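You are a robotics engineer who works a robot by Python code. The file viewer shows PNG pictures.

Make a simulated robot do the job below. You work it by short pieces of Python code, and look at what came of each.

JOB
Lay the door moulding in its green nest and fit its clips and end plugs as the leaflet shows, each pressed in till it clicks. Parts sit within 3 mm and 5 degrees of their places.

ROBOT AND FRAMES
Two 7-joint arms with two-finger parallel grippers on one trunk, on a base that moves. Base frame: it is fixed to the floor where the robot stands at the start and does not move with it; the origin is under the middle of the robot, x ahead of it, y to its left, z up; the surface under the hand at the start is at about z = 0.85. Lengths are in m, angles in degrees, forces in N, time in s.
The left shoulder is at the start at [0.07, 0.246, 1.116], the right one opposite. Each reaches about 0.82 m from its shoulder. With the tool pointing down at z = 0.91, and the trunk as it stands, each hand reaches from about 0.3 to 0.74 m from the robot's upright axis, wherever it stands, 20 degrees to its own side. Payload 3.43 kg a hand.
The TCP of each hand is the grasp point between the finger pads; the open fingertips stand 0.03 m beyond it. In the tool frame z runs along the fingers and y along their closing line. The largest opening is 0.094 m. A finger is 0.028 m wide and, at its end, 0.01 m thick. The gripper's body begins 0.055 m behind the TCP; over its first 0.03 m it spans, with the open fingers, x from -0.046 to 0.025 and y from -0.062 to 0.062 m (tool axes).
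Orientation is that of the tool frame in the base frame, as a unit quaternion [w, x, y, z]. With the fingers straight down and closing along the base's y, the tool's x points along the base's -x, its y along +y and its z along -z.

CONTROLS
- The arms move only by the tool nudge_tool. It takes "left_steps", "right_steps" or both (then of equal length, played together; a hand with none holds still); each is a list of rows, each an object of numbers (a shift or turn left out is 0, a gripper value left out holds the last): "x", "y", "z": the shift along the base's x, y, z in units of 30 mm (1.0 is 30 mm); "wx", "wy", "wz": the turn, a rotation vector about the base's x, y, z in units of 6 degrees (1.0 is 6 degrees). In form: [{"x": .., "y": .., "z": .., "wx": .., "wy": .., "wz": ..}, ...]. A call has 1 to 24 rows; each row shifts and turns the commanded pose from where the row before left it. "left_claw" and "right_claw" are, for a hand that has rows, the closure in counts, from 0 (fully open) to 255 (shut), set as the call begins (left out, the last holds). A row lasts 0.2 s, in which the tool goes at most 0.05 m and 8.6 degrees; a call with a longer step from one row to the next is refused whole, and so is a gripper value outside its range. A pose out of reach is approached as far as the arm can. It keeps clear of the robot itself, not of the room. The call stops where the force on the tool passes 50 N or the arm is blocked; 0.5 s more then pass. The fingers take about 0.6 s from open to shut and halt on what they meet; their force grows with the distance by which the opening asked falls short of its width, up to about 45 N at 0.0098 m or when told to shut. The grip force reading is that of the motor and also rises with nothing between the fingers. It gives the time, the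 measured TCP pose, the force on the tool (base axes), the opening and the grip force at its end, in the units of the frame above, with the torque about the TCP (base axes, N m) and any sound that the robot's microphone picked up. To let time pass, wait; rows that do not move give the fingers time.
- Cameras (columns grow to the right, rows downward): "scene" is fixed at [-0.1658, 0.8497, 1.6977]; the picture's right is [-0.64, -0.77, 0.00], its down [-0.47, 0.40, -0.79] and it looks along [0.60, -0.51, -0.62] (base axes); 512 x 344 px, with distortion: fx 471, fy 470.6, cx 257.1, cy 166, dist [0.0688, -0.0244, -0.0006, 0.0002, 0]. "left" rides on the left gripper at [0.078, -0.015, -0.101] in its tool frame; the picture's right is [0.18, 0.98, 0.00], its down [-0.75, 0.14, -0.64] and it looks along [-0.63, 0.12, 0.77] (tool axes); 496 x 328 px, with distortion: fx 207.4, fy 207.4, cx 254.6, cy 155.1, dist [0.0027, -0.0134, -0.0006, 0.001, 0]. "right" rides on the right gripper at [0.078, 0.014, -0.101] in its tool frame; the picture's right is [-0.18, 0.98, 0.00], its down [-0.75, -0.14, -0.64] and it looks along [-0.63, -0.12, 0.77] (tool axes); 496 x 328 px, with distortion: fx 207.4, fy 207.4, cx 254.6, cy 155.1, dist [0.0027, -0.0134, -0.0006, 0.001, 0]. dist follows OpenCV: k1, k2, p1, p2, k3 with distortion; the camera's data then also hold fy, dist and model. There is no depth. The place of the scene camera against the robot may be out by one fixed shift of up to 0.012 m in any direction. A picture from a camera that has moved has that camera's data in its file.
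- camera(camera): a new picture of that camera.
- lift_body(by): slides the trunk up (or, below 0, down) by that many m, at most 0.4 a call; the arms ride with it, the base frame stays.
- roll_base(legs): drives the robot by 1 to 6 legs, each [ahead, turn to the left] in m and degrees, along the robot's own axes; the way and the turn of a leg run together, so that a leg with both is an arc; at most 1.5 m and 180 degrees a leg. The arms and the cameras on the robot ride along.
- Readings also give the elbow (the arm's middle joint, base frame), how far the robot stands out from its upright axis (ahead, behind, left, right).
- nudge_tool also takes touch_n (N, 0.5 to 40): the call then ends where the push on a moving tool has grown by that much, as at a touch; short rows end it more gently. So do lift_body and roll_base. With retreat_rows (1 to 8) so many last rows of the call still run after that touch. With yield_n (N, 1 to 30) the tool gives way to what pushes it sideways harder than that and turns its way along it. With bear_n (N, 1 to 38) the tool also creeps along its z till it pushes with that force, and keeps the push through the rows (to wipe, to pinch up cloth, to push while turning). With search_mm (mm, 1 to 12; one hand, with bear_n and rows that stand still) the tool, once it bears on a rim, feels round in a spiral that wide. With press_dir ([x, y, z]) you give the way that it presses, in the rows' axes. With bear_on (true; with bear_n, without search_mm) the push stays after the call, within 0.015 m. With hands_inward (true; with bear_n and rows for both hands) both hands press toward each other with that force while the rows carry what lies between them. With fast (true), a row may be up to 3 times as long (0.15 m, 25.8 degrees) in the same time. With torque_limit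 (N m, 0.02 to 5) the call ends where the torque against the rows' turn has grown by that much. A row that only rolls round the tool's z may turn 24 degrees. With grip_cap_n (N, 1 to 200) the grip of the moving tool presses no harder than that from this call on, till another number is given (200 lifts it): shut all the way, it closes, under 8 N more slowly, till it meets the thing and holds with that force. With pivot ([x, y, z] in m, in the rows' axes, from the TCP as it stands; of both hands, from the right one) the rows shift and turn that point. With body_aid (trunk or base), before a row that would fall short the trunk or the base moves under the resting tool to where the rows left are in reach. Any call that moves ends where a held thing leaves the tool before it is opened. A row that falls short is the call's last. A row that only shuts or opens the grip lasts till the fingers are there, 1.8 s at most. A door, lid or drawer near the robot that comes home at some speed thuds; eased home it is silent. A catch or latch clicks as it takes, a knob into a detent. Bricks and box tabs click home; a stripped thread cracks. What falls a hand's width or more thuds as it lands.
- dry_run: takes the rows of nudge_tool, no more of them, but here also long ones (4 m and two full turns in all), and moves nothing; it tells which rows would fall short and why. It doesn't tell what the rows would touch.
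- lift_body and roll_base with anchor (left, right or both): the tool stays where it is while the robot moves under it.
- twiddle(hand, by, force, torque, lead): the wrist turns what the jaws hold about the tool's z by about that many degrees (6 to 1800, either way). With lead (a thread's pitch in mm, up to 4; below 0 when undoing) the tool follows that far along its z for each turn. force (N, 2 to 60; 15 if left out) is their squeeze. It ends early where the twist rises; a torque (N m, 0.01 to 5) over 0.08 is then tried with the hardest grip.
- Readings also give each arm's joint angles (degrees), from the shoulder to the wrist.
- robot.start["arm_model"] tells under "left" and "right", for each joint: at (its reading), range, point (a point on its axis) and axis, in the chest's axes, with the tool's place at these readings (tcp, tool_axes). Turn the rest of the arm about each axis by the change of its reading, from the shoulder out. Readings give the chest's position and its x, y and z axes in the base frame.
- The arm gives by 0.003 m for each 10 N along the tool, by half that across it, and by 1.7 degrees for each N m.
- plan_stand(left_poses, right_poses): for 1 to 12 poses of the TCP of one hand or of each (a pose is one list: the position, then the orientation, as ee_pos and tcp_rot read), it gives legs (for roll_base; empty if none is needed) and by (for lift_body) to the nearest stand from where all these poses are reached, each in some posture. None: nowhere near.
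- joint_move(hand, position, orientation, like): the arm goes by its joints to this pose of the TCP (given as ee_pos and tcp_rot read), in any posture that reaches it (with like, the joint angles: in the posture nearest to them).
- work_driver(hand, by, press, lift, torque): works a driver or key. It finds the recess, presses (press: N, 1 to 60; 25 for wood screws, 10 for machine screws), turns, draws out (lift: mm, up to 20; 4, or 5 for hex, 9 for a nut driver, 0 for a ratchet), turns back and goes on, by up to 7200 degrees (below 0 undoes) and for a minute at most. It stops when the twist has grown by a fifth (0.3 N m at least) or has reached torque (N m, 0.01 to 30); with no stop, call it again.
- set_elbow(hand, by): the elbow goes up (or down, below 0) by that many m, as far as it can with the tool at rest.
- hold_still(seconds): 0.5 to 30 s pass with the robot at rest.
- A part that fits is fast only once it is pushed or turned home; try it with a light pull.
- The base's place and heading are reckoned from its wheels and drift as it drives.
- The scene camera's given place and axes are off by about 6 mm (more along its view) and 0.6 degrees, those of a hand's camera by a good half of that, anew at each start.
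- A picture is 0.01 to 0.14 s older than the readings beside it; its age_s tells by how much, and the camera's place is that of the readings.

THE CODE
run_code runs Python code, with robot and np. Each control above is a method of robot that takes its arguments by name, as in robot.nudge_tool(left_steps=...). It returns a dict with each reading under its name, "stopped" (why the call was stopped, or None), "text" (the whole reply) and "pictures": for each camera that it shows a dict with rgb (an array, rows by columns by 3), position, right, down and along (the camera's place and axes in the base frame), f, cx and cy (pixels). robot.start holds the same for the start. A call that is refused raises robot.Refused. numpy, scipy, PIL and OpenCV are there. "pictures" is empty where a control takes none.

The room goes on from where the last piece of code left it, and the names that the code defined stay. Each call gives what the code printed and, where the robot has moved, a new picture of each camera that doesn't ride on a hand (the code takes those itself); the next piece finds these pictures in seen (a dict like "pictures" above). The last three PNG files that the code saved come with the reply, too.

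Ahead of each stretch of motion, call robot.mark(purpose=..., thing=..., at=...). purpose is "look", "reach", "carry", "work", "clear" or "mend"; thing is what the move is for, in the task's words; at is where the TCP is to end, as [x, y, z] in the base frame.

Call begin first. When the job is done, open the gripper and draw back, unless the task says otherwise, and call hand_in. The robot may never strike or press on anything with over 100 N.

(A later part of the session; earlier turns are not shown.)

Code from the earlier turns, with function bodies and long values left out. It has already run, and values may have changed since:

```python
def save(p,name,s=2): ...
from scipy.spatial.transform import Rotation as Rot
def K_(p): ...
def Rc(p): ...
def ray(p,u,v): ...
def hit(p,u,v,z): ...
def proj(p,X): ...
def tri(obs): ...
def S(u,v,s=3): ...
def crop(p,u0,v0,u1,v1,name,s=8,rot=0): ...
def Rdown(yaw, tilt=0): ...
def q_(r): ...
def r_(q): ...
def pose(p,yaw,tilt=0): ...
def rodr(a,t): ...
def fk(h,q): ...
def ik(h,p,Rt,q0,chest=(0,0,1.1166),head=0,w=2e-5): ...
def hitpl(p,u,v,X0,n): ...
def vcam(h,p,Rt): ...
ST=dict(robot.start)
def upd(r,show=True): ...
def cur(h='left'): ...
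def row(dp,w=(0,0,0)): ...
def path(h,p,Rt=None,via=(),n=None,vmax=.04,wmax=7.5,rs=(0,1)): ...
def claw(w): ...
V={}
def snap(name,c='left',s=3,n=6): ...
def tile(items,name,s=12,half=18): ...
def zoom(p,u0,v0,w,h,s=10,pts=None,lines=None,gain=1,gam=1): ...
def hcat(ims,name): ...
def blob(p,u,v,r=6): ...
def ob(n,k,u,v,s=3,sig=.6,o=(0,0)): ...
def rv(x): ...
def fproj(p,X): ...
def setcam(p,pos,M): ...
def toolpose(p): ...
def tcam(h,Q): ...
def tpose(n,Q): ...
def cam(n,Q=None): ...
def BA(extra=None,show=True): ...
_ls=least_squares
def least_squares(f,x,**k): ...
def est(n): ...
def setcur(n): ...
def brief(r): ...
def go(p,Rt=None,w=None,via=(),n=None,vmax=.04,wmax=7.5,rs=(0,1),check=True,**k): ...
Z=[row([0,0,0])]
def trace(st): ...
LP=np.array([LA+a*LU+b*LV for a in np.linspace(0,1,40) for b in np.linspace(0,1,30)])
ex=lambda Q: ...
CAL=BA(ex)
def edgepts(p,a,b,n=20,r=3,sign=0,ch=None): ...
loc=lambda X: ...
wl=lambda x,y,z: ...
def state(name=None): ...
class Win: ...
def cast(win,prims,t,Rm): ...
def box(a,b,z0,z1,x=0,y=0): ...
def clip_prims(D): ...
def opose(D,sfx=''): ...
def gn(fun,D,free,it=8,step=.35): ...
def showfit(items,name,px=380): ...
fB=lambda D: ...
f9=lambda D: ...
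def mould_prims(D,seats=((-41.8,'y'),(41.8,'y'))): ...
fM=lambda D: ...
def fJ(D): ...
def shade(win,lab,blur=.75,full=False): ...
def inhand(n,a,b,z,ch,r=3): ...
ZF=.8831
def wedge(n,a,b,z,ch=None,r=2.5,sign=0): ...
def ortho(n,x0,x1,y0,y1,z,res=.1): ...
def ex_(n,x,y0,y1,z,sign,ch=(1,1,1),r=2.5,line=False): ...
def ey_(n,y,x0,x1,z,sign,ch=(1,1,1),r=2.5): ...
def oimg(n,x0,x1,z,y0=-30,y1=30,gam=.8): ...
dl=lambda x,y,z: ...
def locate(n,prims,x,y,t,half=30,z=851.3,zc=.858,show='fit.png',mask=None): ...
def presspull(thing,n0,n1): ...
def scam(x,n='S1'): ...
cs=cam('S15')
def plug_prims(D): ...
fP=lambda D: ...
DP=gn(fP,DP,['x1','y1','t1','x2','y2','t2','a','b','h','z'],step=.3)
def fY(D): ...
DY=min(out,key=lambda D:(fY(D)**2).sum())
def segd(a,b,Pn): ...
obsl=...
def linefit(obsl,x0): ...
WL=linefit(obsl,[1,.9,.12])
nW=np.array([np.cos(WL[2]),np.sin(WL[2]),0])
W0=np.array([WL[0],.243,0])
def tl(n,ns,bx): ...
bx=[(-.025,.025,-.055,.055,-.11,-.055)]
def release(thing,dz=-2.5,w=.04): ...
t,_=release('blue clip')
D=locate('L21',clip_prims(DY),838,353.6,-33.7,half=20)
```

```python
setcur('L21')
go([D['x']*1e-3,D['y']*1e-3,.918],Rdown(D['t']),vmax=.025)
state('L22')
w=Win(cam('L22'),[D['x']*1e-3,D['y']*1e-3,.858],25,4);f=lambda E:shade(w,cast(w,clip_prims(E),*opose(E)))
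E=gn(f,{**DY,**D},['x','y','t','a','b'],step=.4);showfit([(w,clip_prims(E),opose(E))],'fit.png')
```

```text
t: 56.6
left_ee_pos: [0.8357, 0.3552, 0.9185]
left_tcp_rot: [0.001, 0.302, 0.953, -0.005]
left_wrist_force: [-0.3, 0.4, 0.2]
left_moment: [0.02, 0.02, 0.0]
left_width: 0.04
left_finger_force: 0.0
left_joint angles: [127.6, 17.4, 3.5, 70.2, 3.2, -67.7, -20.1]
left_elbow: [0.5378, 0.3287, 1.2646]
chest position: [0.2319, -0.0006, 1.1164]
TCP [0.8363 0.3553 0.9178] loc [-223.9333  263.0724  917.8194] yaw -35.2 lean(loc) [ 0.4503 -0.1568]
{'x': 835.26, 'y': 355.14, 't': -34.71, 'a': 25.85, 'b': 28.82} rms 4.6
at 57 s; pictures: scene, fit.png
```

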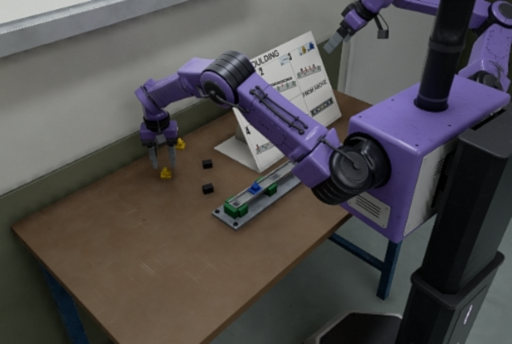

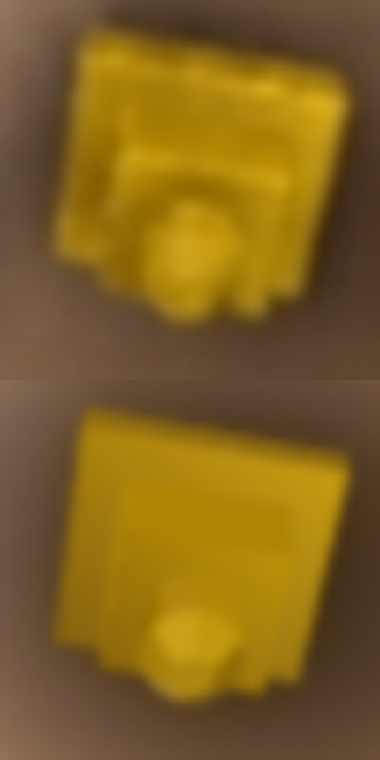

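```python
setcur('L22')
go([E['x']*1e-3,E['y']*1e-3,.892],Rdown(E['t']),n=4)
t,_=state()
assert .890<t[2]<.8945
brief(robot.nudge_tool(left_steps=Z*2,left_claw=255))
t,_=state('L23');HB=t[2]-.8513;zoom(V['L23'],205,70,100,100,8,gam=.8).save('a.png')
kw=dict(p=wl(-43.5,-.5,.8985+HB),Rt=Rdown(-83.3),via=[[t[0],t[1],.985],[.66,.29,.995],wl(-55,-8,.995)],vmax=.035,rs=(.15,.85))
st=path('left',**kw)
HAND=np.array([[x,y,z] for x in(-.046,.025) for y in(-.05,.05) for z in(-.055,-.11)]+[[x,y,.04] for x in(-.015,.015) for y in(-.03,.03)]+[[.1,y,-.1] for y in(-.035,.005)]+[[x,y,-.2] for x in(-.045,.045) for y in(-.045,.045)])
def clear(st):
    for p,Rr in trace(st):
        Hh=p+Rr.apply(HAND);print(p,'leaflet',round(np.linalg.norm(Hh[:,None]-LP[None],axis=2).min(),3),'wall',round(-((Hh-W0)@nW).max(),3))
clear(st)
```

```text
t: 57.8
left_ee_pos: [0.8353, 0.3541, 0.8928]
left_tcp_rot: [-0.002, 0.298, 0.955, 0.002]
left_wrist_force: [-0.6, 0.2, 0.0]
left_moment: [0.02, 0.0, -0.02]
left_width: 0.04
left_finger_force: 0.0
left_joint angles: [125.1, 16.7, 3.1, 70.5, 2.1, -64.1, -20.4]
left_elbow: [0.5463, 0.329, 1.2523]
chest position: [0.2317, -0.0008, 1.1164]
TCP [0.8347 0.3544 0.8932] loc [-223.2098  261.4474  893.2067] yaw -34.68 lean(loc) [-0.3473 -0.037 ]
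t: 58.6
left_ee_pos: [0.8355, 0.3544, 0.8927]
left_tcp_rot: [-0.002, 0.298, 0.955, 0.002]
left_wrist_force: [0.4, -0.3, -1.1]
left_mean force: [0.05, -0.54, -0.23]
left_moment: [-0.01, 0.0, -0.01]
left_width: 0.0168
left_finger_force: 44.9
left_joint angles: [125.0, 16.7, 3.1, 70.5, 2.1, -64.2, -20.4]
left_elbow: [0.5465, 0.331, 1.253]
chest position: [0.2317, -0.0006, 1.1164]
TCP [0.8349 0.3547 0.8931] loc [-223.4337  261.6712  893.0544] yaw -34.69 lean(loc) [-0.3504 -0.039 ]
[0.8343 0.3545 0.9076] leaflet 0.128 wall 0.075
[0.8313 0.3533 0.9268] leaflet 0.127 wall 0.078
[0.8233 0.3504 0.9486] leaflet 0.126 wall 0.086
[0.8071 0.3444 0.9691] leaflet 0.113 wall 0.102
[0.7827 0.3354 0.9832] leaflet 0.105 wall 0.128
[0.7536 0.3246 0.9895] leaflet 0.101 wall 0.158
[0.7229 0.3121 0.9914] leaflet 0.105 wall 0.191
[0.6933 0.296  0.9928] leaflet 0.117 wall 0.225
[0.6661 0.2758 0.994 ] leaflet 0.106 wall 0.256
[0.643  0.2521 0.9947] leaflet 0.094 wall 0.285
[0.6251 0.226  0.995 ] leaflet 0.09 wall 0.309
[0.6112 0.1998 0.9931] leaflet 0.082 wall 0.329
[0.6005 0.1764 0.9852] leaflet 0.078 wall 0.345
[0.5948 0.1589 0.9709] leaflet 0.074 wall 0.353
[0.594  0.1493 0.9542] leaflet 0.066 wall 0.355
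[0.5955 0.1454 0.9403] leaflet 0.059 wall 0.354
at 59 s; pictures: scene, a.png
```

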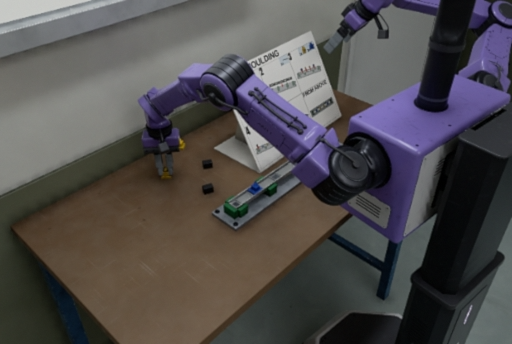

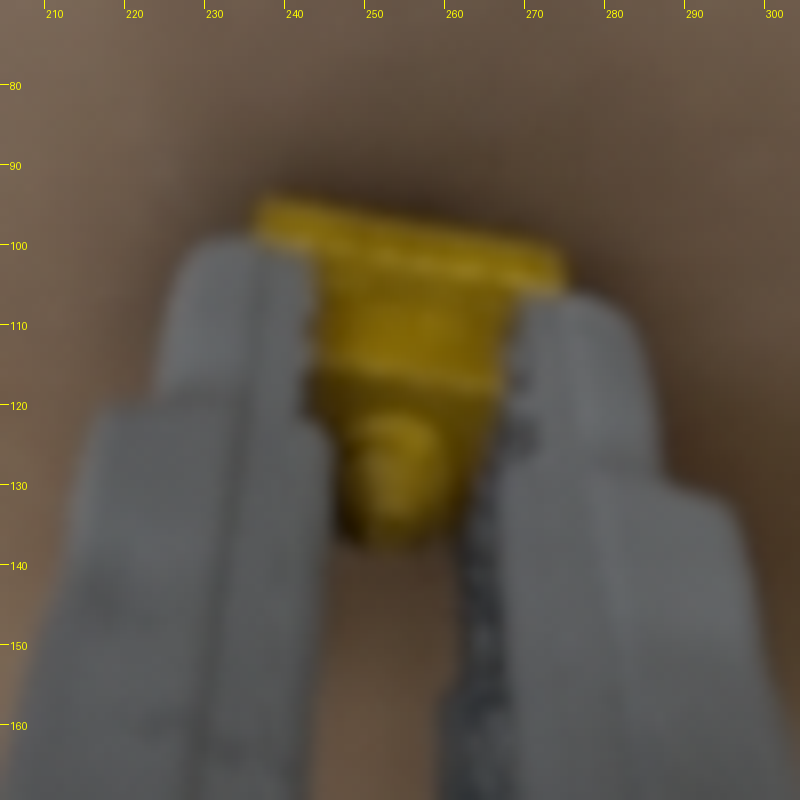

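```python
robot.mark(purpose='carry',thing='yellow clip',at=[float(a) for a in wl(-43,0,.925)])
go(**kw)
state('L24');save(V['L24'],'L24.png',2)
oimg('L24',-115,-20,ZF).save('a.png')
def seatmeas(n,hb,half,ch,dark=None):
    t,Rm=est(n);zb=t[2]-hb;x,y,_=loc(t+Rm@[0,0,hb])
    cx=ex_(n,x-half,y-8,y+10,zb,1,ch);out=dict(clipnear=cx,axis=(round(x,2),round(y,2)))
    if dark is not None: out['dark']=ex_(n,dark,-4,7,ZF,-1)
    ws=[(ey_(n,-17.3,x-a,x-a+8,.8916,1,(1,0,0),2),ey_(n,17.3,x-a,x-a+8,.8916,-1,(1,0,0),2)) for a in(60,50,40)]
    out['walls']=ws;out['mid']=[round((a+b)/2,2) for a,b in ws];print(out);return out
seatmeas('L24',HB,12,(1,0,-1),-53)
```

```text
t: 62.4
left_ee_pos: [0.5953, 0.1438, 0.9398]
left_tcp_rot: [0.0, 0.663, 0.749, -0.001]
left_wrist_force: [0.9, 0.0, 0.3]
left_moment: [0.0, -0.01, -0.01]
left_width: 0.0168
left_finger_force: 45.0
left_joint angles: [160.4, 11.2, 24.0, 131.9, -18.0, -44.0, -27.6]
left_elbow: [0.4236, 0.2932, 1.3769]
chest position: [0.2315, -0.0006, 1.1161]
TCP [0.5954 0.1439 0.9399] loc [-42.0173  -0.8175 939.908 ] yaw -83.0 lean(loc) [ 0.0899 -0.0241]
{'clipnear': -54.55, 'axis': (np.float64(-41.95), np.float64(-0.84)), 'dark': -52.7, 'walls': [(-18.5, 16.45), (-18.55, 16.4), (-18.6, 16.45)], 'mid': [-1.03, -1.08, -1.08]}
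at 62 s; pictures: scene, L24.png, a.png
```

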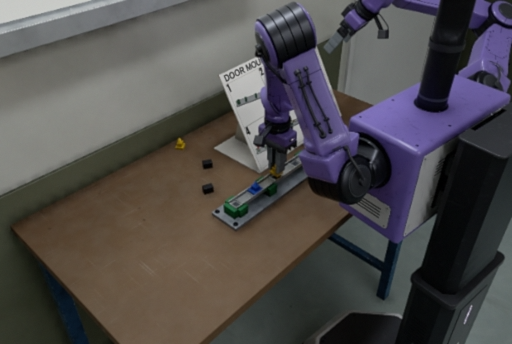

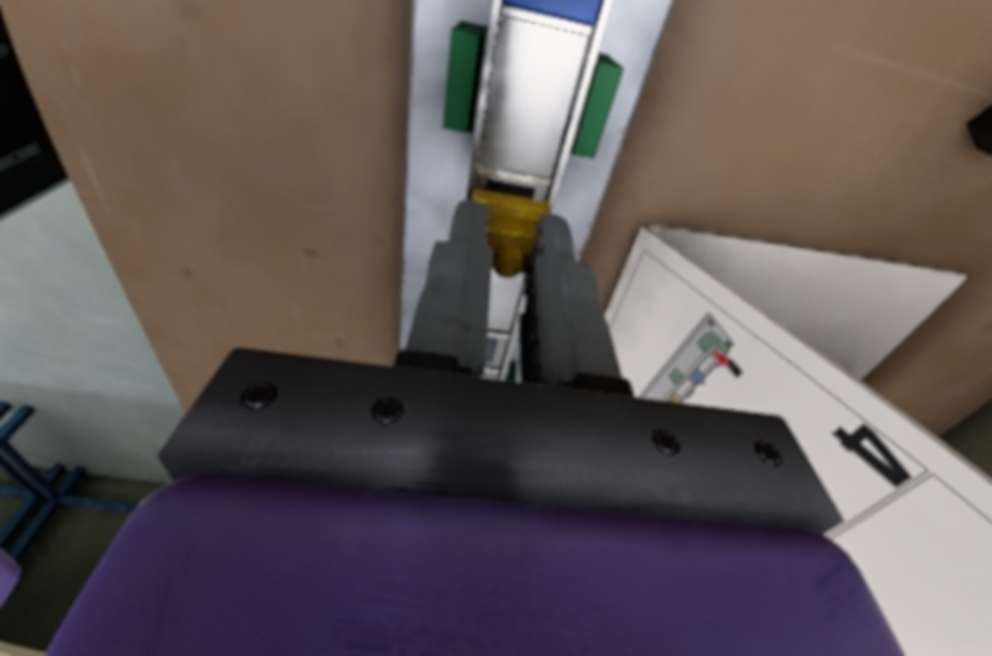

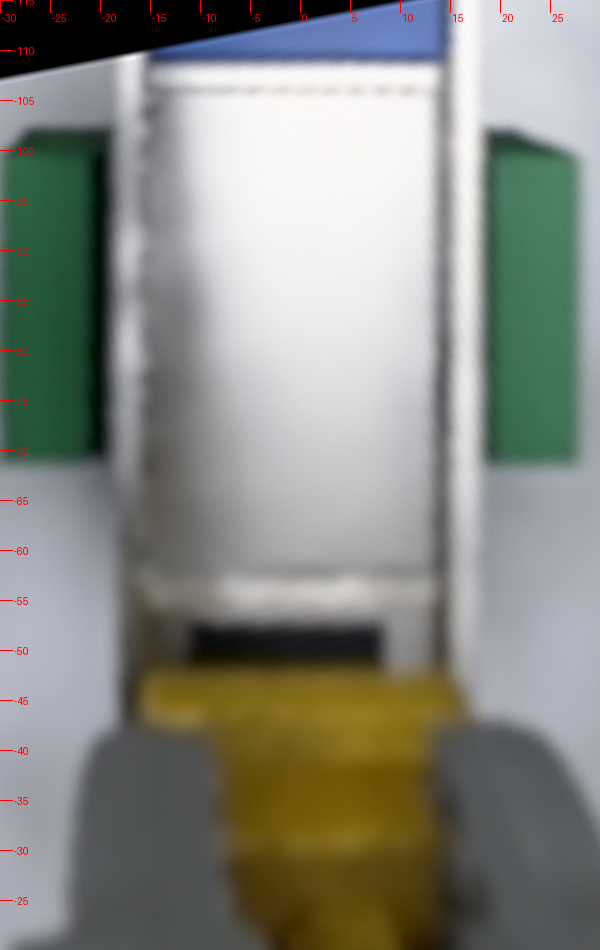

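```python
r=brief(robot.nudge_tool(left_steps=[row(dl(-.6,-.25,-2.5),[0,0,-.3])]+[row(dl(0,0,-2))]*9,touch_n=6))
state('L25');zoom(V['L25'],200,50,110,100,8,gam=.8).save('b.png')
if 'snap' in r['text']: presspull('yellow clip','L25','L26')
```

```text
t: 64.8
left_ee_pos: [0.5958, 0.1455, 0.9262]
left_tcp_rot: [0.001, 0.666, 0.746, 0.002]
left_wrist_force: [0.5, 0.0, 0.2]
left_moment: [0.12, -0.07, -0.04]
left_width: 0.0168
left_finger_force: 45.3
left_joint angles: [158.5, 9.9, 23.4, 132.2, -20.0, -40.9, -28.2]
left_elbow: [0.433, 0.2834, 1.3743]
chest position: [0.2314, -0.0007, 1.116]
heard: snap
stopped in row 9 (left hand): the force on the tool changed by as much as was asked; the commanded pose now lies on the row's line, as far along as the tool got
TCP [0.5959 0.1455 0.9261] loc [-43.6238  -0.1377 926.1249] yaw -83.42 lean(loc) [-0.0725  0.1851]
press [-2.7, -0.7, 12.1] [] None
TCP [0.5958 0.145  0.9259] loc [-43.0563  -0.3178 925.8718] yaw -83.46 lean(loc) [-0.0276  0.3092]
pull [0.59, -1.35, -2.09] [] None
TCP [0.5956 0.1457 0.9284] loc [-43.8503  -0.3814 928.3759] yaw -83.45 lean(loc) [ 0.1238 -0.0661]
at 67 s; pictures: scene, b.png, a.png
```

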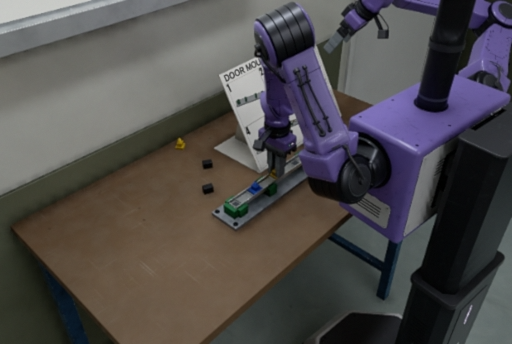

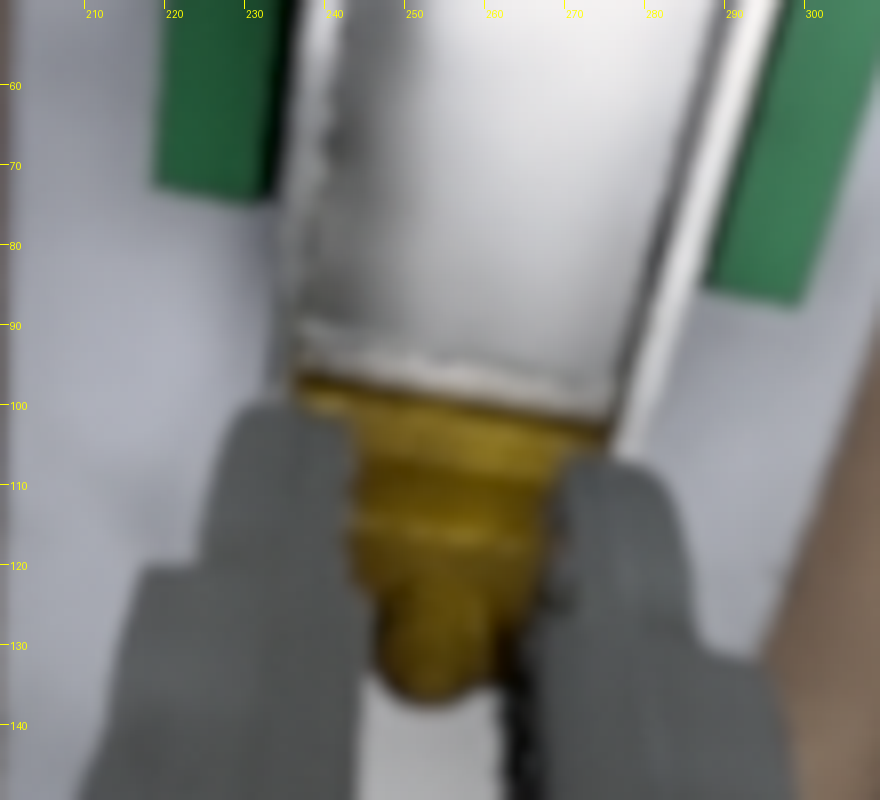

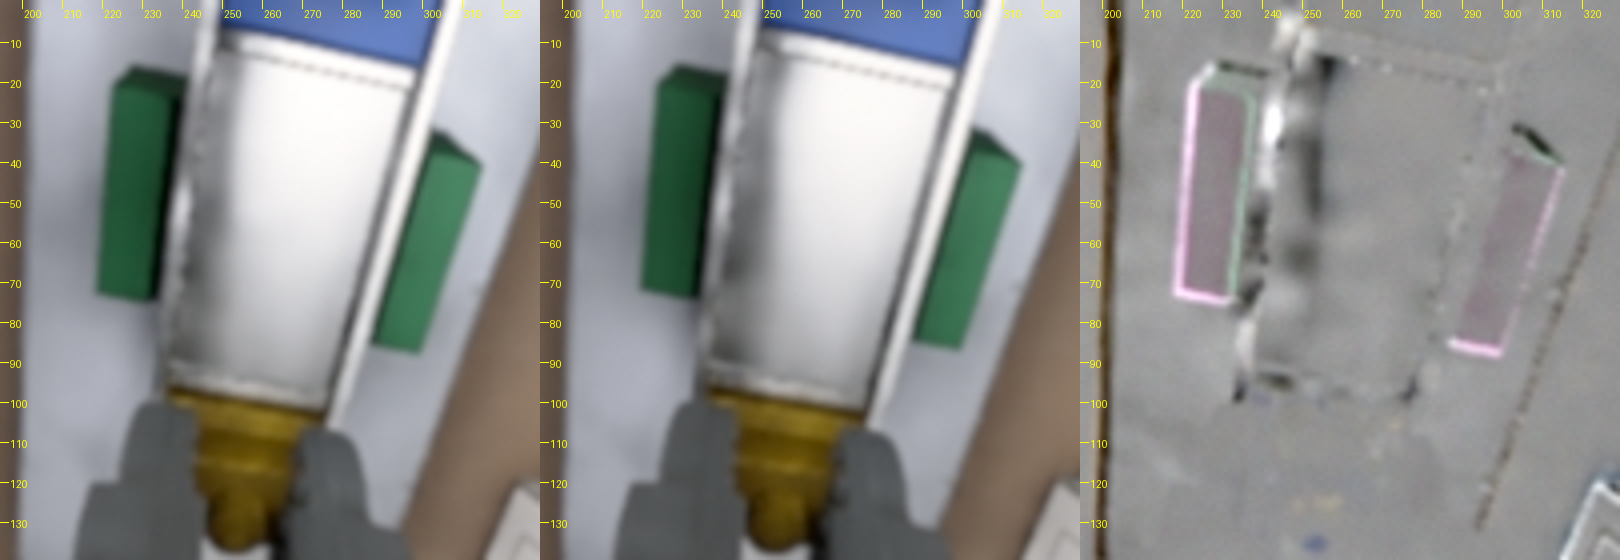

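```python
t,_=release('yellow clip',w=.033)
print(hit(cam('L21'),*S(678,451),.856))
RY2=Rdown(-48,20);zt_=RY2.apply([0,0,1]);tip=np.array([.933,.245,.8638])
kw=dict(p=tip-.08*zt_,Rt=RY2,via=[[t[0],t[1],1.0],[.64,.30,1.01],[.86,.32,1.0]],vmax=.035,rs=(.25,.9))
st=path('left',**kw);clear(st);print(robot.dry_run(left_steps=st+[row(zt_*.025)]*2)['text'])
q=np.array(ST['left_joint angles']);ch=np.array(ST['chest position'])
for p,Rr in trace(st+[row(zt_*.025)]*2):
    q,e=ik('left',p,Rr,q,ch);pts=[a+ch for a in fk('left',q)[2]];print(np.round(q),round(e,4),round(segd(pts[3],pts[5],LP),3))
```

```text
0.0325 [] None
TCP [0.596  0.145  0.9253] loc [-43.0373  -0.0703 925.2914] yaw -83.41 lean(loc) [-0.1711  0.059 ]
[0.9324 0.2664 0.856 ]
[0.5962 0.1458 0.9399] leaflet 0.058 wall 0.353
[0.5974 0.1499 0.9585] leaflet 0.066 wall 0.351
[0.6005 0.1606 0.9784] leaflet 0.073 wall 0.347
[0.6061 0.1804 0.9945] leaflet 0.079 wall 0.339
[0.6136 0.207  1.0032] leaflet 0.087 wall 0.329
[0.623  0.2366 1.0059] leaflet 0.101 wall 0.315
[0.6404 0.2644 1.0072] leaflet 0.109 wall 0.292
[0.6666 0.286  1.0075] leaflet 0.116 wall 0.262
[0.6981 0.3    1.0069] leaflet 0.123 wall 0.228
[0.7318 0.3078 1.0058] leaflet 0.123 wall 0.193
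[0.7656 0.3111 1.004 ] leaflet 0.108 wall 0.158
[0.7982 0.3112 0.9996] leaflet 0.098 wall 0.126
[0.8284 0.3078 0.9923] leaflet 0.094 wall 0.097
[0.8548 0.3013 0.9823] leaflet 0.097 wall 0.072
[0.8767 0.2924 0.9707] leaflet 0.095 wall 0.052
[0.8936 0.2826 0.9588] leaflet 0.097 wall 0.037
[0.9061 0.2732 0.9479] leaflet 0.101 wall 0.025
[0.9147 0.2653 0.939 ] leaflet 0.104 wall 0.018
every row is in reach
[161.  11.  24. 132. -18. -44. -28.] 0.0 0.199
[163.  13.  24. 132. -16. -48. -28.] 0.0 0.207
[166.  16.  23. 131. -15. -53. -29.] 0.0 0.214
[169.  19.  20. 131. -14. -57. -31.] 0.0 0.218
[170.  25.  17. 129. -18. -62. -30.] 0.0 0.219
[170.  35.  15. 128. -24. -67. -26.] 0.0 0.223
[170.  40.  12. 125. -27. -70. -25.] 0.0 0.226
[168.  42.  10. 119. -27. -70. -26.] 0.0 0.224
[163.  42.  11. 113. -26. -69. -27.] 0.0 0.219
[157.  42.  14. 105. -24. -68. -28.] 0.0 0.212
[151.  40.  17.  98. -21. -68. -29.] 0.0 0.206
[145.  38.  19.  90. -18. -67. -29.] 0.0 0.2
[139.  36.  22.  83. -16. -65. -28.] 0.0 0.193
[133.  34.  24.  77. -14. -64. -28.] 0.0 0.186
[128.  31.  26.  72. -12. -62. -27.] 0.0 0.178
[124.  29.  28.  67. -11. -62. -27.] 0.0 0.169
[120.  27.  29.  62. -10. -62. -28.] 0.0 0.161
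[117.  25.  30.  59.  -9. -63. -28.] 0.0 0.153
[114.  23.  30.  56.  -9. -61. -29.] 0.0 0.147
[110.  22.  31.  53.  -9. -60. -30.] 0.0 0.143
at 68 s; pictures: scene
```

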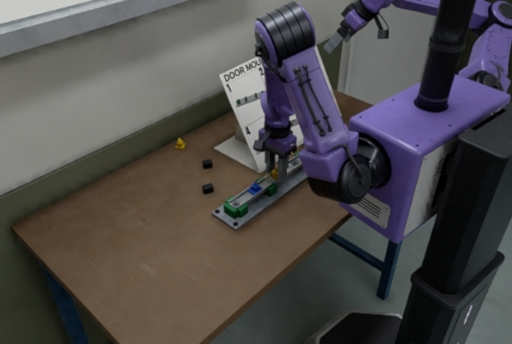

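```python
robot.mark(purpose='reach',thing='yellow clip',at=[float(a) for a in tip-.03*zt_])
go(**kw)
state('L27');save(V['L27'],'L27.png',2)
DY.update(a=25,b=28.5)
Da=locate('L27',clip_prims(DY),933,247,-48,half=22,show=None);D=locate('L27',clip_prims(DY),933,247,42,half=22)
w=Win(cam('L27'),[D['x']*1e-3,D['y']*1e-3,.858],22,4);f=lambda E:shade(w,cast(w,clip_prims(E),*opose(E)))
E=gn(f,{**DY,**D},['x','y','t','a','b'],step=.4);showfit([(w,clip_prims(E),opose(E))],'fit.png')
```

```text
t: 72.0
left_ee_pos: [0.9153, 0.2651, 0.9386]
left_tcp_rot: [0.159, 0.403, 0.899, -0.071]
left_wrist_force: [-0.3, -0.1, 0.2]
left_moment: [0.04, -0.01, -0.01]
left_width: 0.0325
left_finger_force: 0.0
left_joint angles: [116.5, 25.6, 32.1, 58.7, -11.1, -63.3, -26.9]
left_elbow: [0.5524, 0.3549, 1.2133]
chest position: [0.2328, -0.0006, 1.1177]
TCP [0.9162 0.265  0.9392] loc [-124.8955  331.9646  939.1828] yaw -48.24 lean(loc) [16.0862 11.3517]
{'x': 933.01, 'y': 245.17, 't': -49.82} rms 8.13
{'x': 933.01, 'y': 245.17, 't': -49.82} rms 8.13
{'x': 932.98, 'y': 244.01, 't': 41.26} rms 5.74
{'x': 932.96, 'y': 244.01, 't': 41.25} rms 5.72
{'x': 932.85, 'y': 243.79, 't': 41.47, 'a': 24.14, 'b': 29.6} rms 6.23
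at 72 s; pictures: scene, L27.png, fit.png
```

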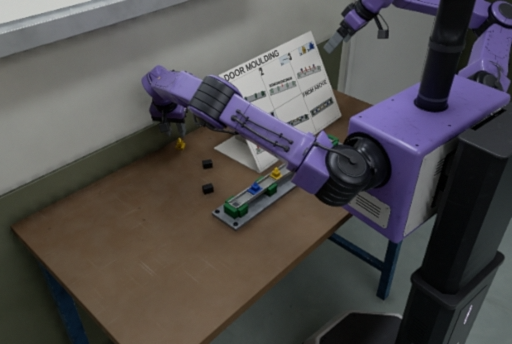

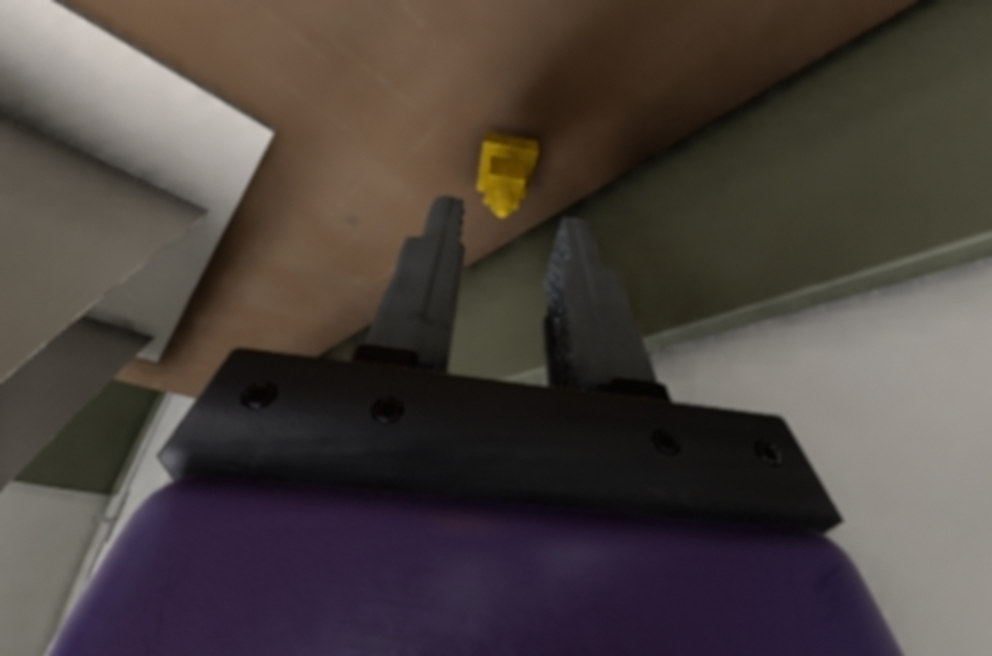

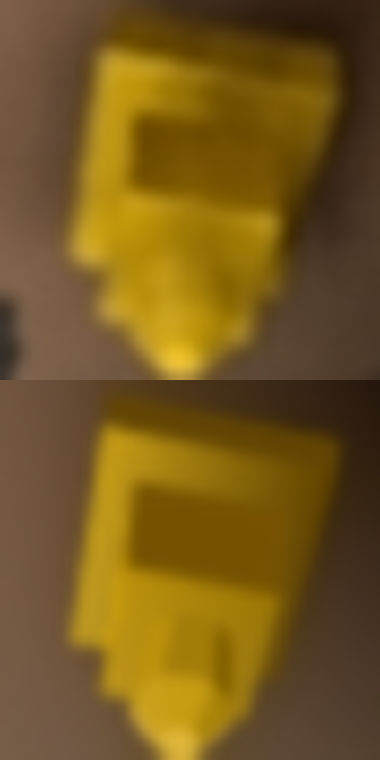

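```python
RY2=Rdown(-48.7,20);zt_=RY2.apply([0,0,1]);fw=np.array([np.cos(np.radians(-48.7)),np.sin(np.radians(-48.7)),0])
tip=np.array([.93295,.2440,.8633])+.001*fw
setcur('L27')
r=go(tip-.03*zt_,RY2,n=7,touch_n=6)
t,Rm=state();print('tip',t+Rm@[0,0,.03])
assert r['stopped'] is None and .8612<(t+Rm@[0,0,.03])[2]<.8655
brief(robot.nudge_tool(left_steps=Z*2,left_claw=255))
t,Rm=state('L28');zoom(V['L28'],205,70,100,100,8,gam=.7).save('a.png')
```

```text
t: 74.6
left_ee_pos: [0.9241, 0.2524, 0.8922]
left_tcp_rot: [0.159, 0.406, 0.897, -0.072]
left_wrist_force: [0.1, -1.0, 0.4]
left_moment: [0.02, -0.03, -0.03]
left_width: 0.0325
left_finger_force: 0.0
left_joint angles: [109.4, 22.6, 33.0, 53.8, -11.0, -59.9, -29.7]
left_elbow: [0.5651, 0.3425, 1.1838]
chest position: [0.2328, -0.0006, 1.1177]
TCP [0.9255 0.2525 0.892 ] loc [-111.375   339.6752  892.044 ] yaw -48.69 lean(loc) [16.2317 11.1777]
tip [0.9323 0.2447 0.8639]
t: 75.3
left_ee_pos: [0.9241, 0.2524, 0.8926]
left_tcp_rot: [0.159, 0.406, 0.897, -0.071]
left_wrist_force: [0.3, 0.1, 1.5]
left_mean force: [0.15, 0.51, 0.8]
left_moment: [0.0, 0.0, 0.0]
left_width: 0.0149
left_finger_force: 45.1
left_joint angles: [109.4, 22.6, 33.0, 53.6, -11.0, -60.0, -29.7]
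left_elbow: [0.5669, 0.3424, 1.1842]
chest position: [0.2324, -0.0006, 1.1177]
TCP [0.9255 0.2525 0.8924] loc [-111.4232  339.6697  892.3918] yaw -48.7 lean(loc) [16.1767 11.2355]
at 75 s; pictures: scene, a.png
```

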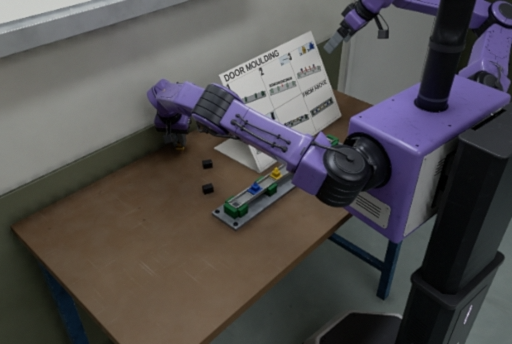

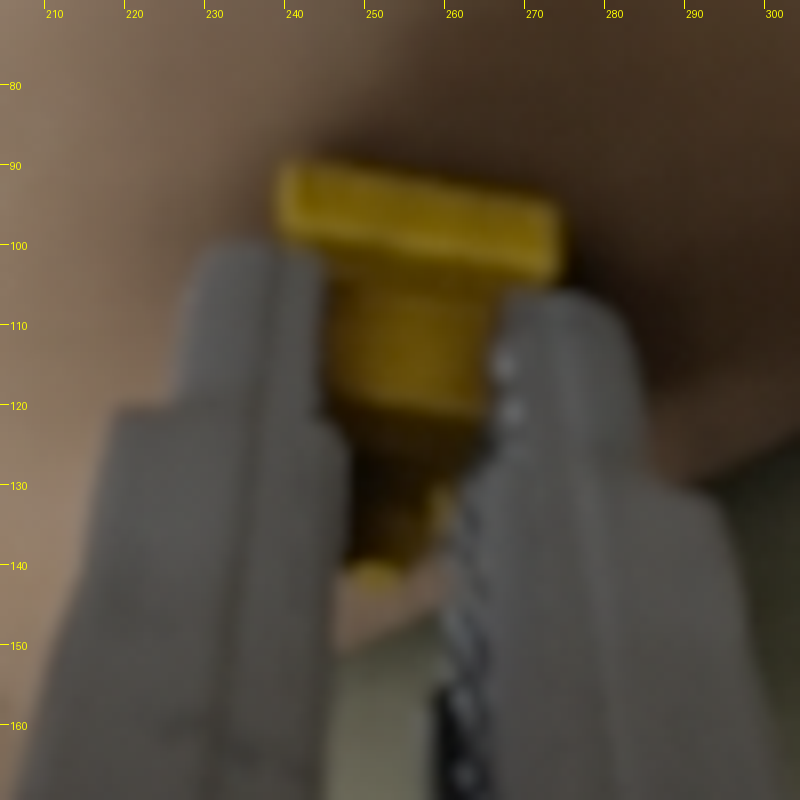

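```python
t,Rm=est('L28');c=cam('L28')
E=np.array([hit(c,*uv,.8513) for uv in edgepts(V['L28'],(243,89.8),(271,94),ch=(1,0,-1))]);sd=np.array([-fw[1],fw[0],0])
print(np.polyfit((E-t)@sd*1e3,(E-t)@fw*1e3,1))
sl=[np.mean([(hit(c,*uv,.854)-t)@sd for uv in edgepts(V['L28'],a,b,ch=(1,0,-1))]) for a,b in[((239,93),(239,94.5)),((274.5,98.5),(274.5,100))]];print(sl)
Cc=t+fw*(np.median((E-t)@fw)+.0143)+sd*np.mean(sl);Cc[2]=.8513;print(Cc)
CT=(Cc-t)@Rm;print(CT)
RI=Rot.from_matrix(rv([0,0,6.7+48.7])@Rm)
seat=wl(40.5,-1,ZF+.0005)
kw=dict(p=seat+[0,0,.0165]-RI.apply(CT),Rt=RI,via=[t-.1*zt_,[.80,.32,1.0],[.655,.27,1.01],[.63,.14,1.01],[.59,.06,1.0]],vmax=.035,rs=(.35,.9))
setcur('L28');st=path('left',**kw);clear(st);print(robot.dry_run(left_steps=st)['text'],len(st))
```

```text
[-0.0193 -4.8173]
[np.float64(-0.012626984304453474), np.float64(0.012023066757982086)]
[0.9315 0.2452 0.8513]
[ 0.0053 -0.0003  0.0418]
[0.922  0.2562 0.9056] leaflet 0.097 wall 0.012
[0.9169 0.2612 0.9219] leaflet 0.098 wall 0.016
[0.9094 0.2674 0.9407] leaflet 0.102 wall 0.023
[0.8984 0.2752 0.9606] leaflet 0.093 wall 0.033
[0.8821 0.2849 0.9793] leaflet 0.089 wall 0.048
[0.8588 0.296  0.9917] leaflet 0.093 wall 0.07
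[0.83   0.3056 0.9958] leaflet 0.094 wall 0.097
[0.7981 0.3086 0.9992] leaflet 0.096 wall 0.129
[0.7652 0.3052 1.0022] leaflet 0.1 wall 0.162
[0.7323 0.2966 1.0047] leaflet 0.103 wall 0.197
[0.7007 0.2833 1.0068] leaflet 0.094 wall 0.232
[0.6731 0.2631 1.0086] leaflet 0.086 wall 0.265
[0.6529 0.2358 1.0097] leaflet 0.077 wall 0.291
[0.6424 0.2044 1.01  ] leaflet 0.069 wall 0.308
[0.6355 0.1729 1.0097] leaflet 0.071 wall 0.323
[0.6272 0.1433 1.0086] leaflet 0.072 wall 0.338
[0.6174 0.1162 1.0067] leaflet 0.079 wall 0.354
[0.6062 0.0923 1.0034] leaflet 0.091 wall 0.37
[0.5977 0.0737 0.9914] leaflet 0.096 wall 0.382
[0.5945 0.0645 0.9728] leaflet 0.091 wall 0.386
[0.5945 0.0615 0.9553] leaflet 0.083 wall 0.387
[0.5954 0.0611 0.9412] leaflet 0.075 wall 0.386
every row is in reach 22
at 75 s; pictures: scene
```

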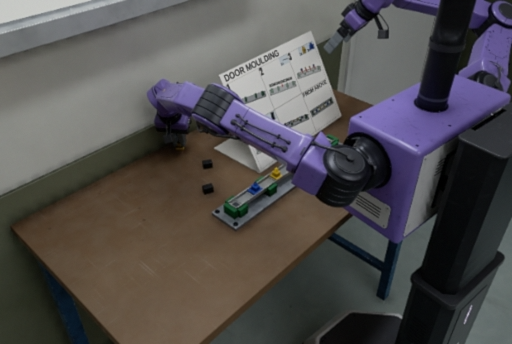

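```python
robot.mark(purpose='carry',thing='yellow clip',at=[float(a) for a in seat-RI.apply(CT)])
go(**kw)
t,Rm=state('L29');print(loc(t+Rm@CT),(Rot.from_matrix(Rm)*RI.inv()).as_rotvec(degrees=True));save(V['L29'],'L29.png',3)
zoom(V['L29'],205,55,100,100,10,gam=.8).save('a.png')
```

```text
t: 80.5
left_ee_pos: [0.5932, 0.0615, 0.9419]
left_tcp_rot: [0.174, -0.059, 0.983, 0.01]
left_wrist_force: [-0.8, -0.6, -0.5]
left_moment: [0.02, -0.01, -0.03]
left_width: 0.0149
left_finger_force: 45.2
left_joint angles: [150.1, 11.3, 47.6, 134.9, -62.8, -51.4, 121.8]
left_elbow: [0.4655, 0.2822, 1.3548]
chest position: [0.2324, -0.0004, 1.1179]
TCP [0.5935 0.0616 0.9417] loc [ 39.4803 -12.2514 941.6888] yaw 6.9 lean(loc) [-0.0906 19.6976]
[ 39.7792  -2.8068 900.5976] [-0.0386 -0.0069  0.1884]
at 80 s; pictures: scene, L29.png, a.png
```

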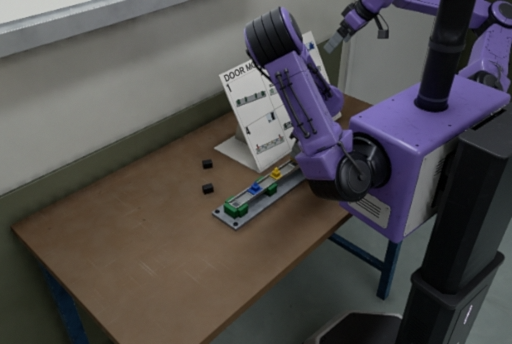

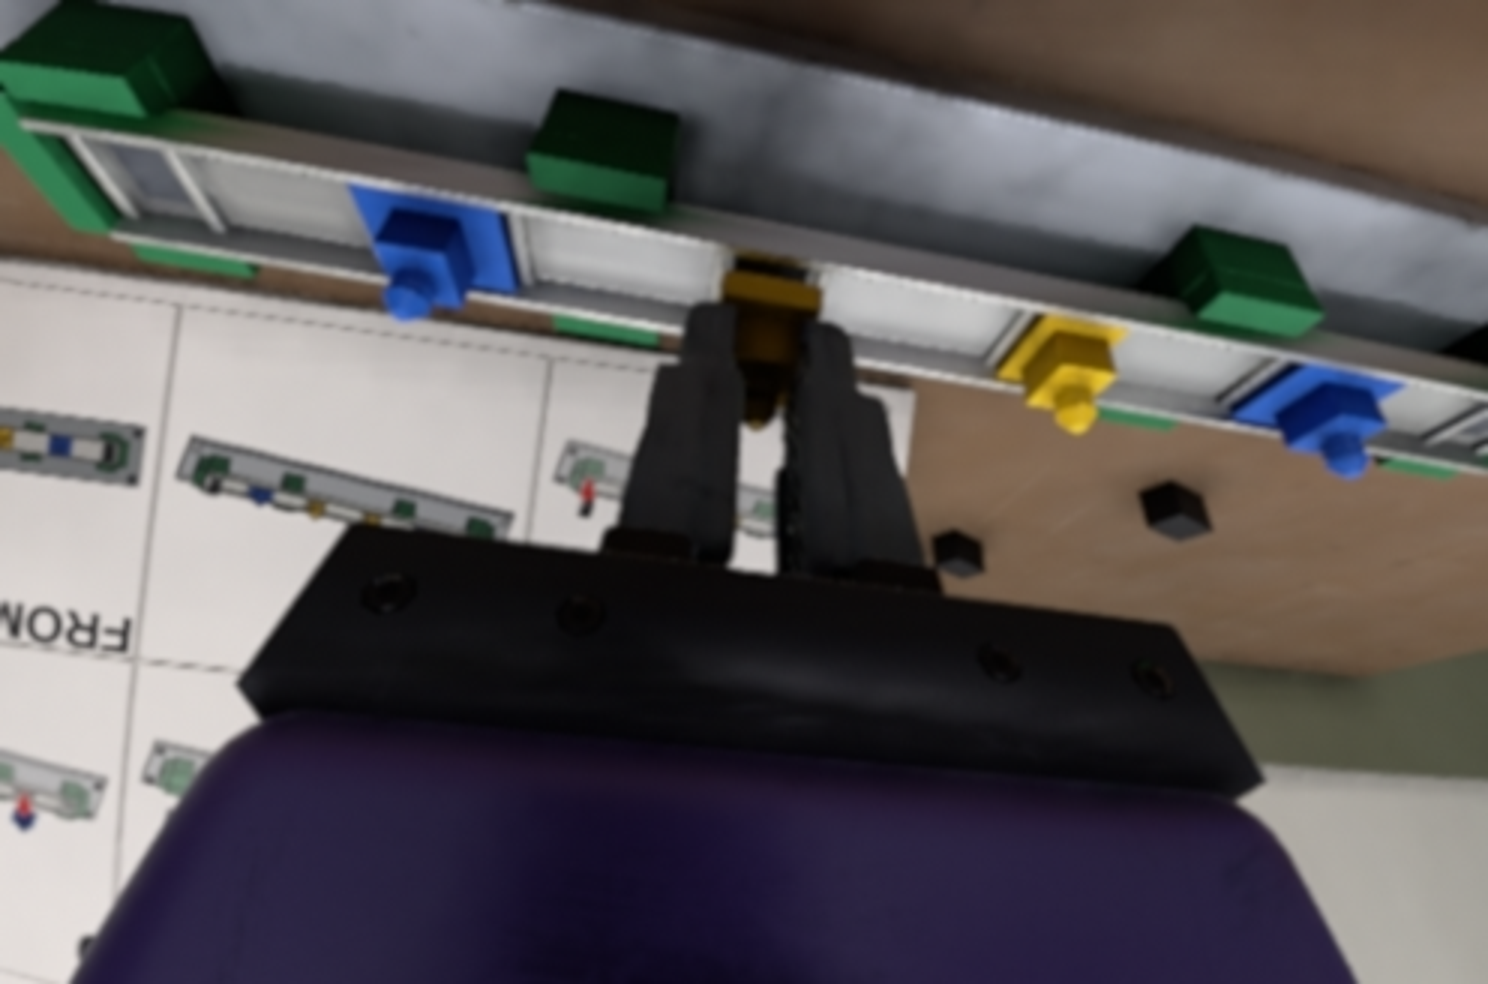

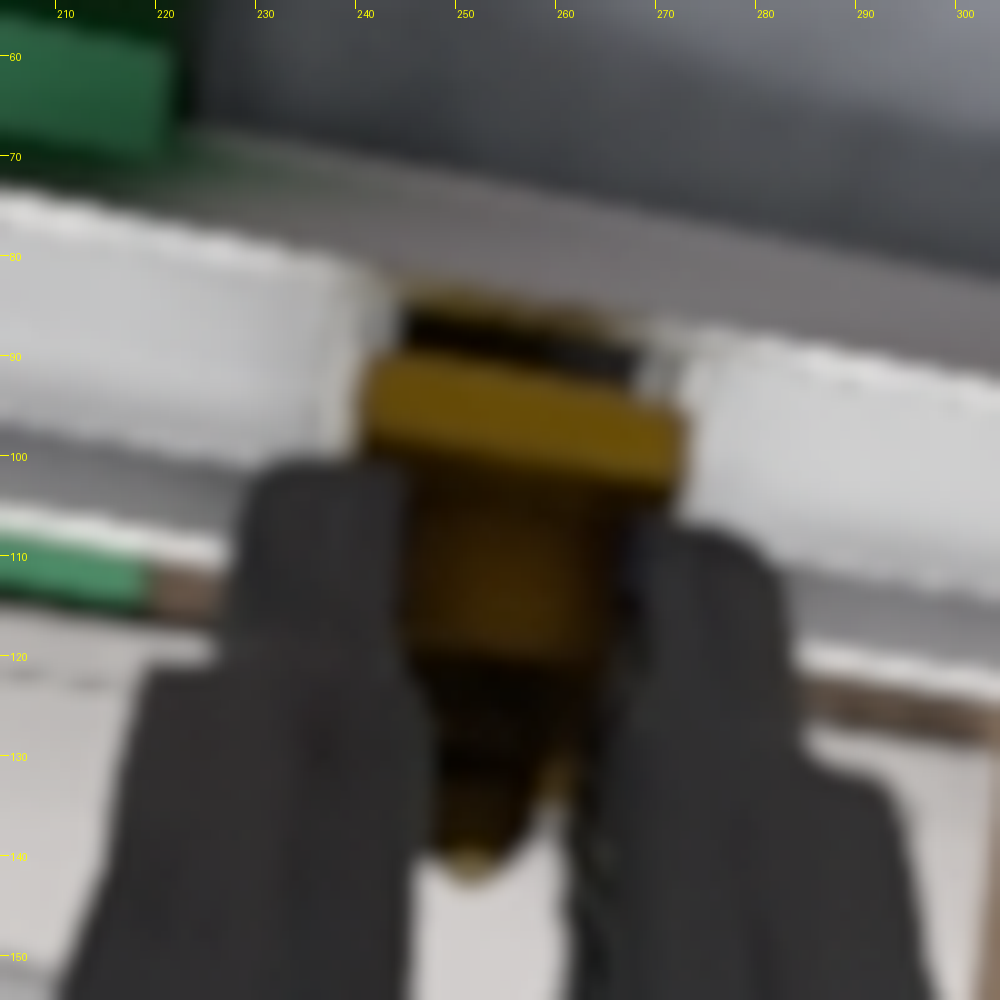

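```python
n='L29';zb=(t+Rm@CT)[2]
print('near bottom',wedge(n,(245,70.5),(300,81.5),.8798))
for z in(.8916,.8926,.8936):
  print(z,'near top outer',wedge(n,(206,73.5),(232,79),z,r=2),wedge(n,(280,88),(303,92),z,r=2),'far outer',wedge(n,(220,110.3),(225,111),z,r=2),wedge(n,(287,122),(303,124.8),z,r=2),'far inner',wedge(n,(208,104.7),(224,107.7),z,r=1.5),wedge(n,(287,119),(303,121.8),z,r=1.5))
print('far floor',wedge(n,(208,96.5),(226,100),ZF,r=2),wedge(n,(286,111.5),(303,114.5),ZF,r=2))
print('dark sides',wedge(n,(244.3,86),(244.1,87.5),ZF,r=2),wedge(n,(268.4,90.5),(268.2,92),ZF,r=2))
print('clip',wedge(n,(246,89.8),(266,93.5),zb,(1,0,-1)),wedge(n,(240.6,93),(240.4,96),zb+.003,(0,0,1)),wedge(n,(273.3,97.5),(272.9,101),zb+.003,(0,0,1)))
```

```text
near bottom [ 29.3113 -16.0507]
0.8916 near top outer [ 68.0532 -16.7938] [ 14.7915 -16.7559] far outer [63.9987 18.4476] [-0.6274 18.5102] far inner [69.65   14.7549] [ 0.7611 14.6703]
0.8926 near top outer [ 67.9275 -17.6523] [ 15.1103 -17.6147] far outer [63.9068 17.2949] [-0.1798 17.357 ] far inner [69.5109 13.6331] [ 1.1971 13.5492]
0.8936 near top outer [ 67.8018 -18.5108] [ 15.4292 -18.4735] far outer [63.8149 16.1422] [ 0.2678 16.2038] far inner [69.3719 12.5112] [ 1.633 12.428]
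far floor [70.1835 14.5168] [ 0.936  14.7306]
dark sides [49.0043 -4.1214] [29.4545 -4.1128]
clip [ 40.9818 -17.6733] [ 51.6457 -15.1441] [ 27.9969 -16.3074]
at 80 s; pictures: none, as the robot has not moved
```

```python
ZF=.8840
hcat([zoom(V[n],110,55,68,58,10,gam=.8),zoom(V[n],325,97,56,52,10,gam=.8),zoom(V[n],236,85,40,62,10,gam=.5)],'a.png')
print('blue block top',wedge(n,(128,79.5),(145,83),ZF+.0175,r=2),'bottom',wedge(n,(133,70),(149,73),ZF+.005,r=2))
print('Y1 block top',wedge(n,(353,120),(368,122.7),ZF+.0175,r=2),'bottom',wedge(n,(353,109),(366,111.5),ZF+.005,r=2))
print('held block top',wedge(n,(248,119),(262,121.5),zb+.0175,r=2),'bottom',wedge(n,(250,105),(262,107),zb+.005,r=2),'base top',wedge(n,(245,99),(268,103),zb+.005,r=2))
```

```text
blue block top [123.1822  -7.4484] bottom [124.2648  -6.8018]
Y1 block top [-44.565  -7.326] bottom [-46.6636  -6.7268]
held block top [38.8253 -8.4854] bottom [38.9464 -8.2598] base top [ 39.636  -14.4927]
at 80 s; pictures: a.png
```

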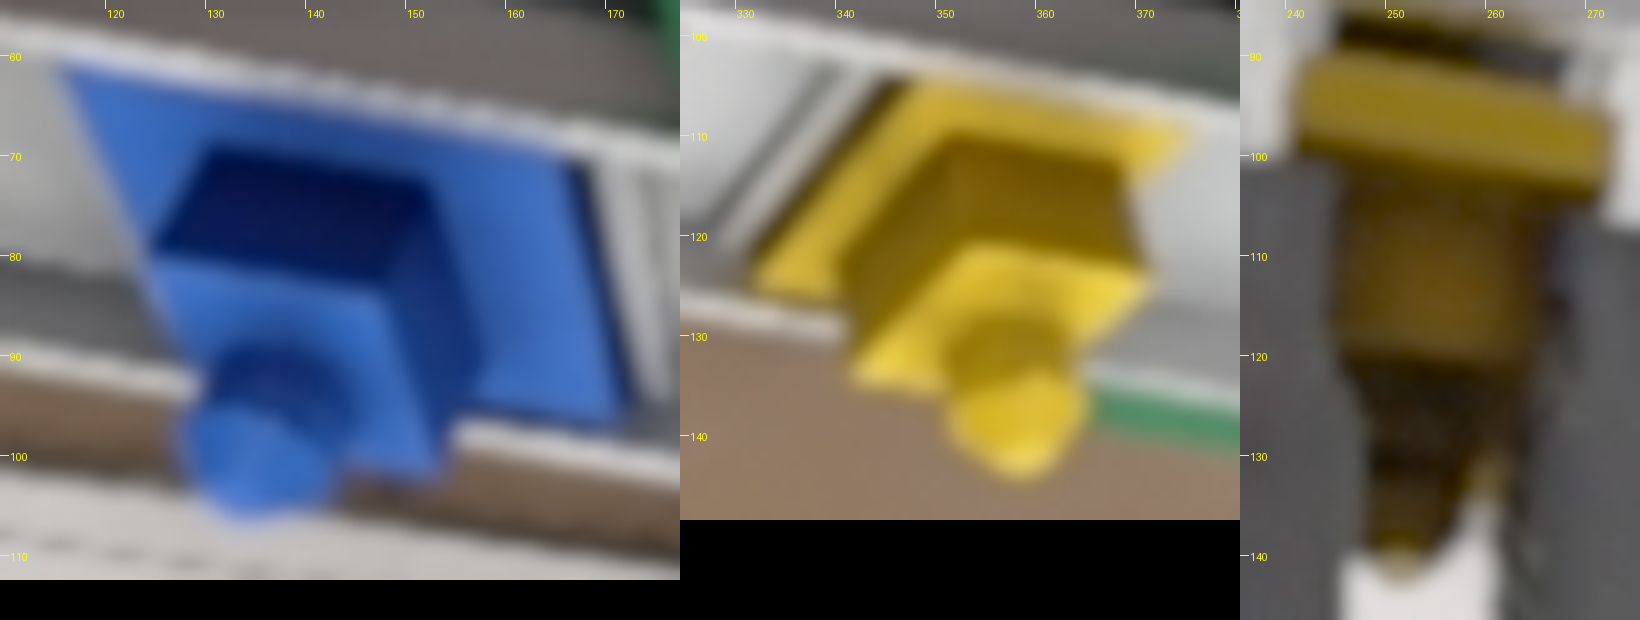

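```python
r=brief(robot.nudge_tool(left_steps=[row(dl(-.6,1.9,-2.5),[0,0,-.2])]+[row(dl(0,0,-2))]*10,touch_n=6))
t,Rm=state('L30');print(loc(t+Rm@CT));zoom(V['L30'],200,50,110,100,8,gam=.8).save('b.png')
if 'snap' in r['text']: presspull('yellow clip','L30','L31')
```

```text
t: 83.0
left_ee_pos: [0.5936, 0.0612, 0.9258]
left_tcp_rot: [0.175, -0.058, 0.983, 0.014]
left_wrist_force: [-0.5, -2.0, -0.6]
left_moment: [0.21, 0.03, 0.02]
left_width: 0.0149
left_finger_force: 45.8
left_joint angles: [148.6, 8.7, 45.8, 134.4, -66.4, -48.9, 123.7]
left_elbow: [0.4694, 0.2683, 1.3519]
chest position: [0.2314, -0.001, 1.1168]
heard: snap
stopped in row 10 (left hand): the force on the tool changed by as much as was asked; the commanded pose now lies on the row's line, as far along as the tool got
TCP [0.5951 0.0617 0.9259] loc [ 39.6058 -10.7185 925.9311] yaw 6.69 lean(loc) [-0.4692 19.7821]
[ 39.61    -1.2096 884.8536]
press [0.0, 0.4, 11.4] [] None
TCP [0.5945 0.0619 0.9259] loc [ 39.3186 -11.2871 925.9197] yaw 6.73 lean(loc) [-0.45   19.8745]
pull [-1.31, -1.58, -1.89] [] None
TCP [0.5951 0.0616 0.9286] loc [ 39.6848 -10.7083 928.5916] yaw 6.88 lean(loc) [-0.0294 19.6074]
at 85 s; pictures: scene, b.png, a.png
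```

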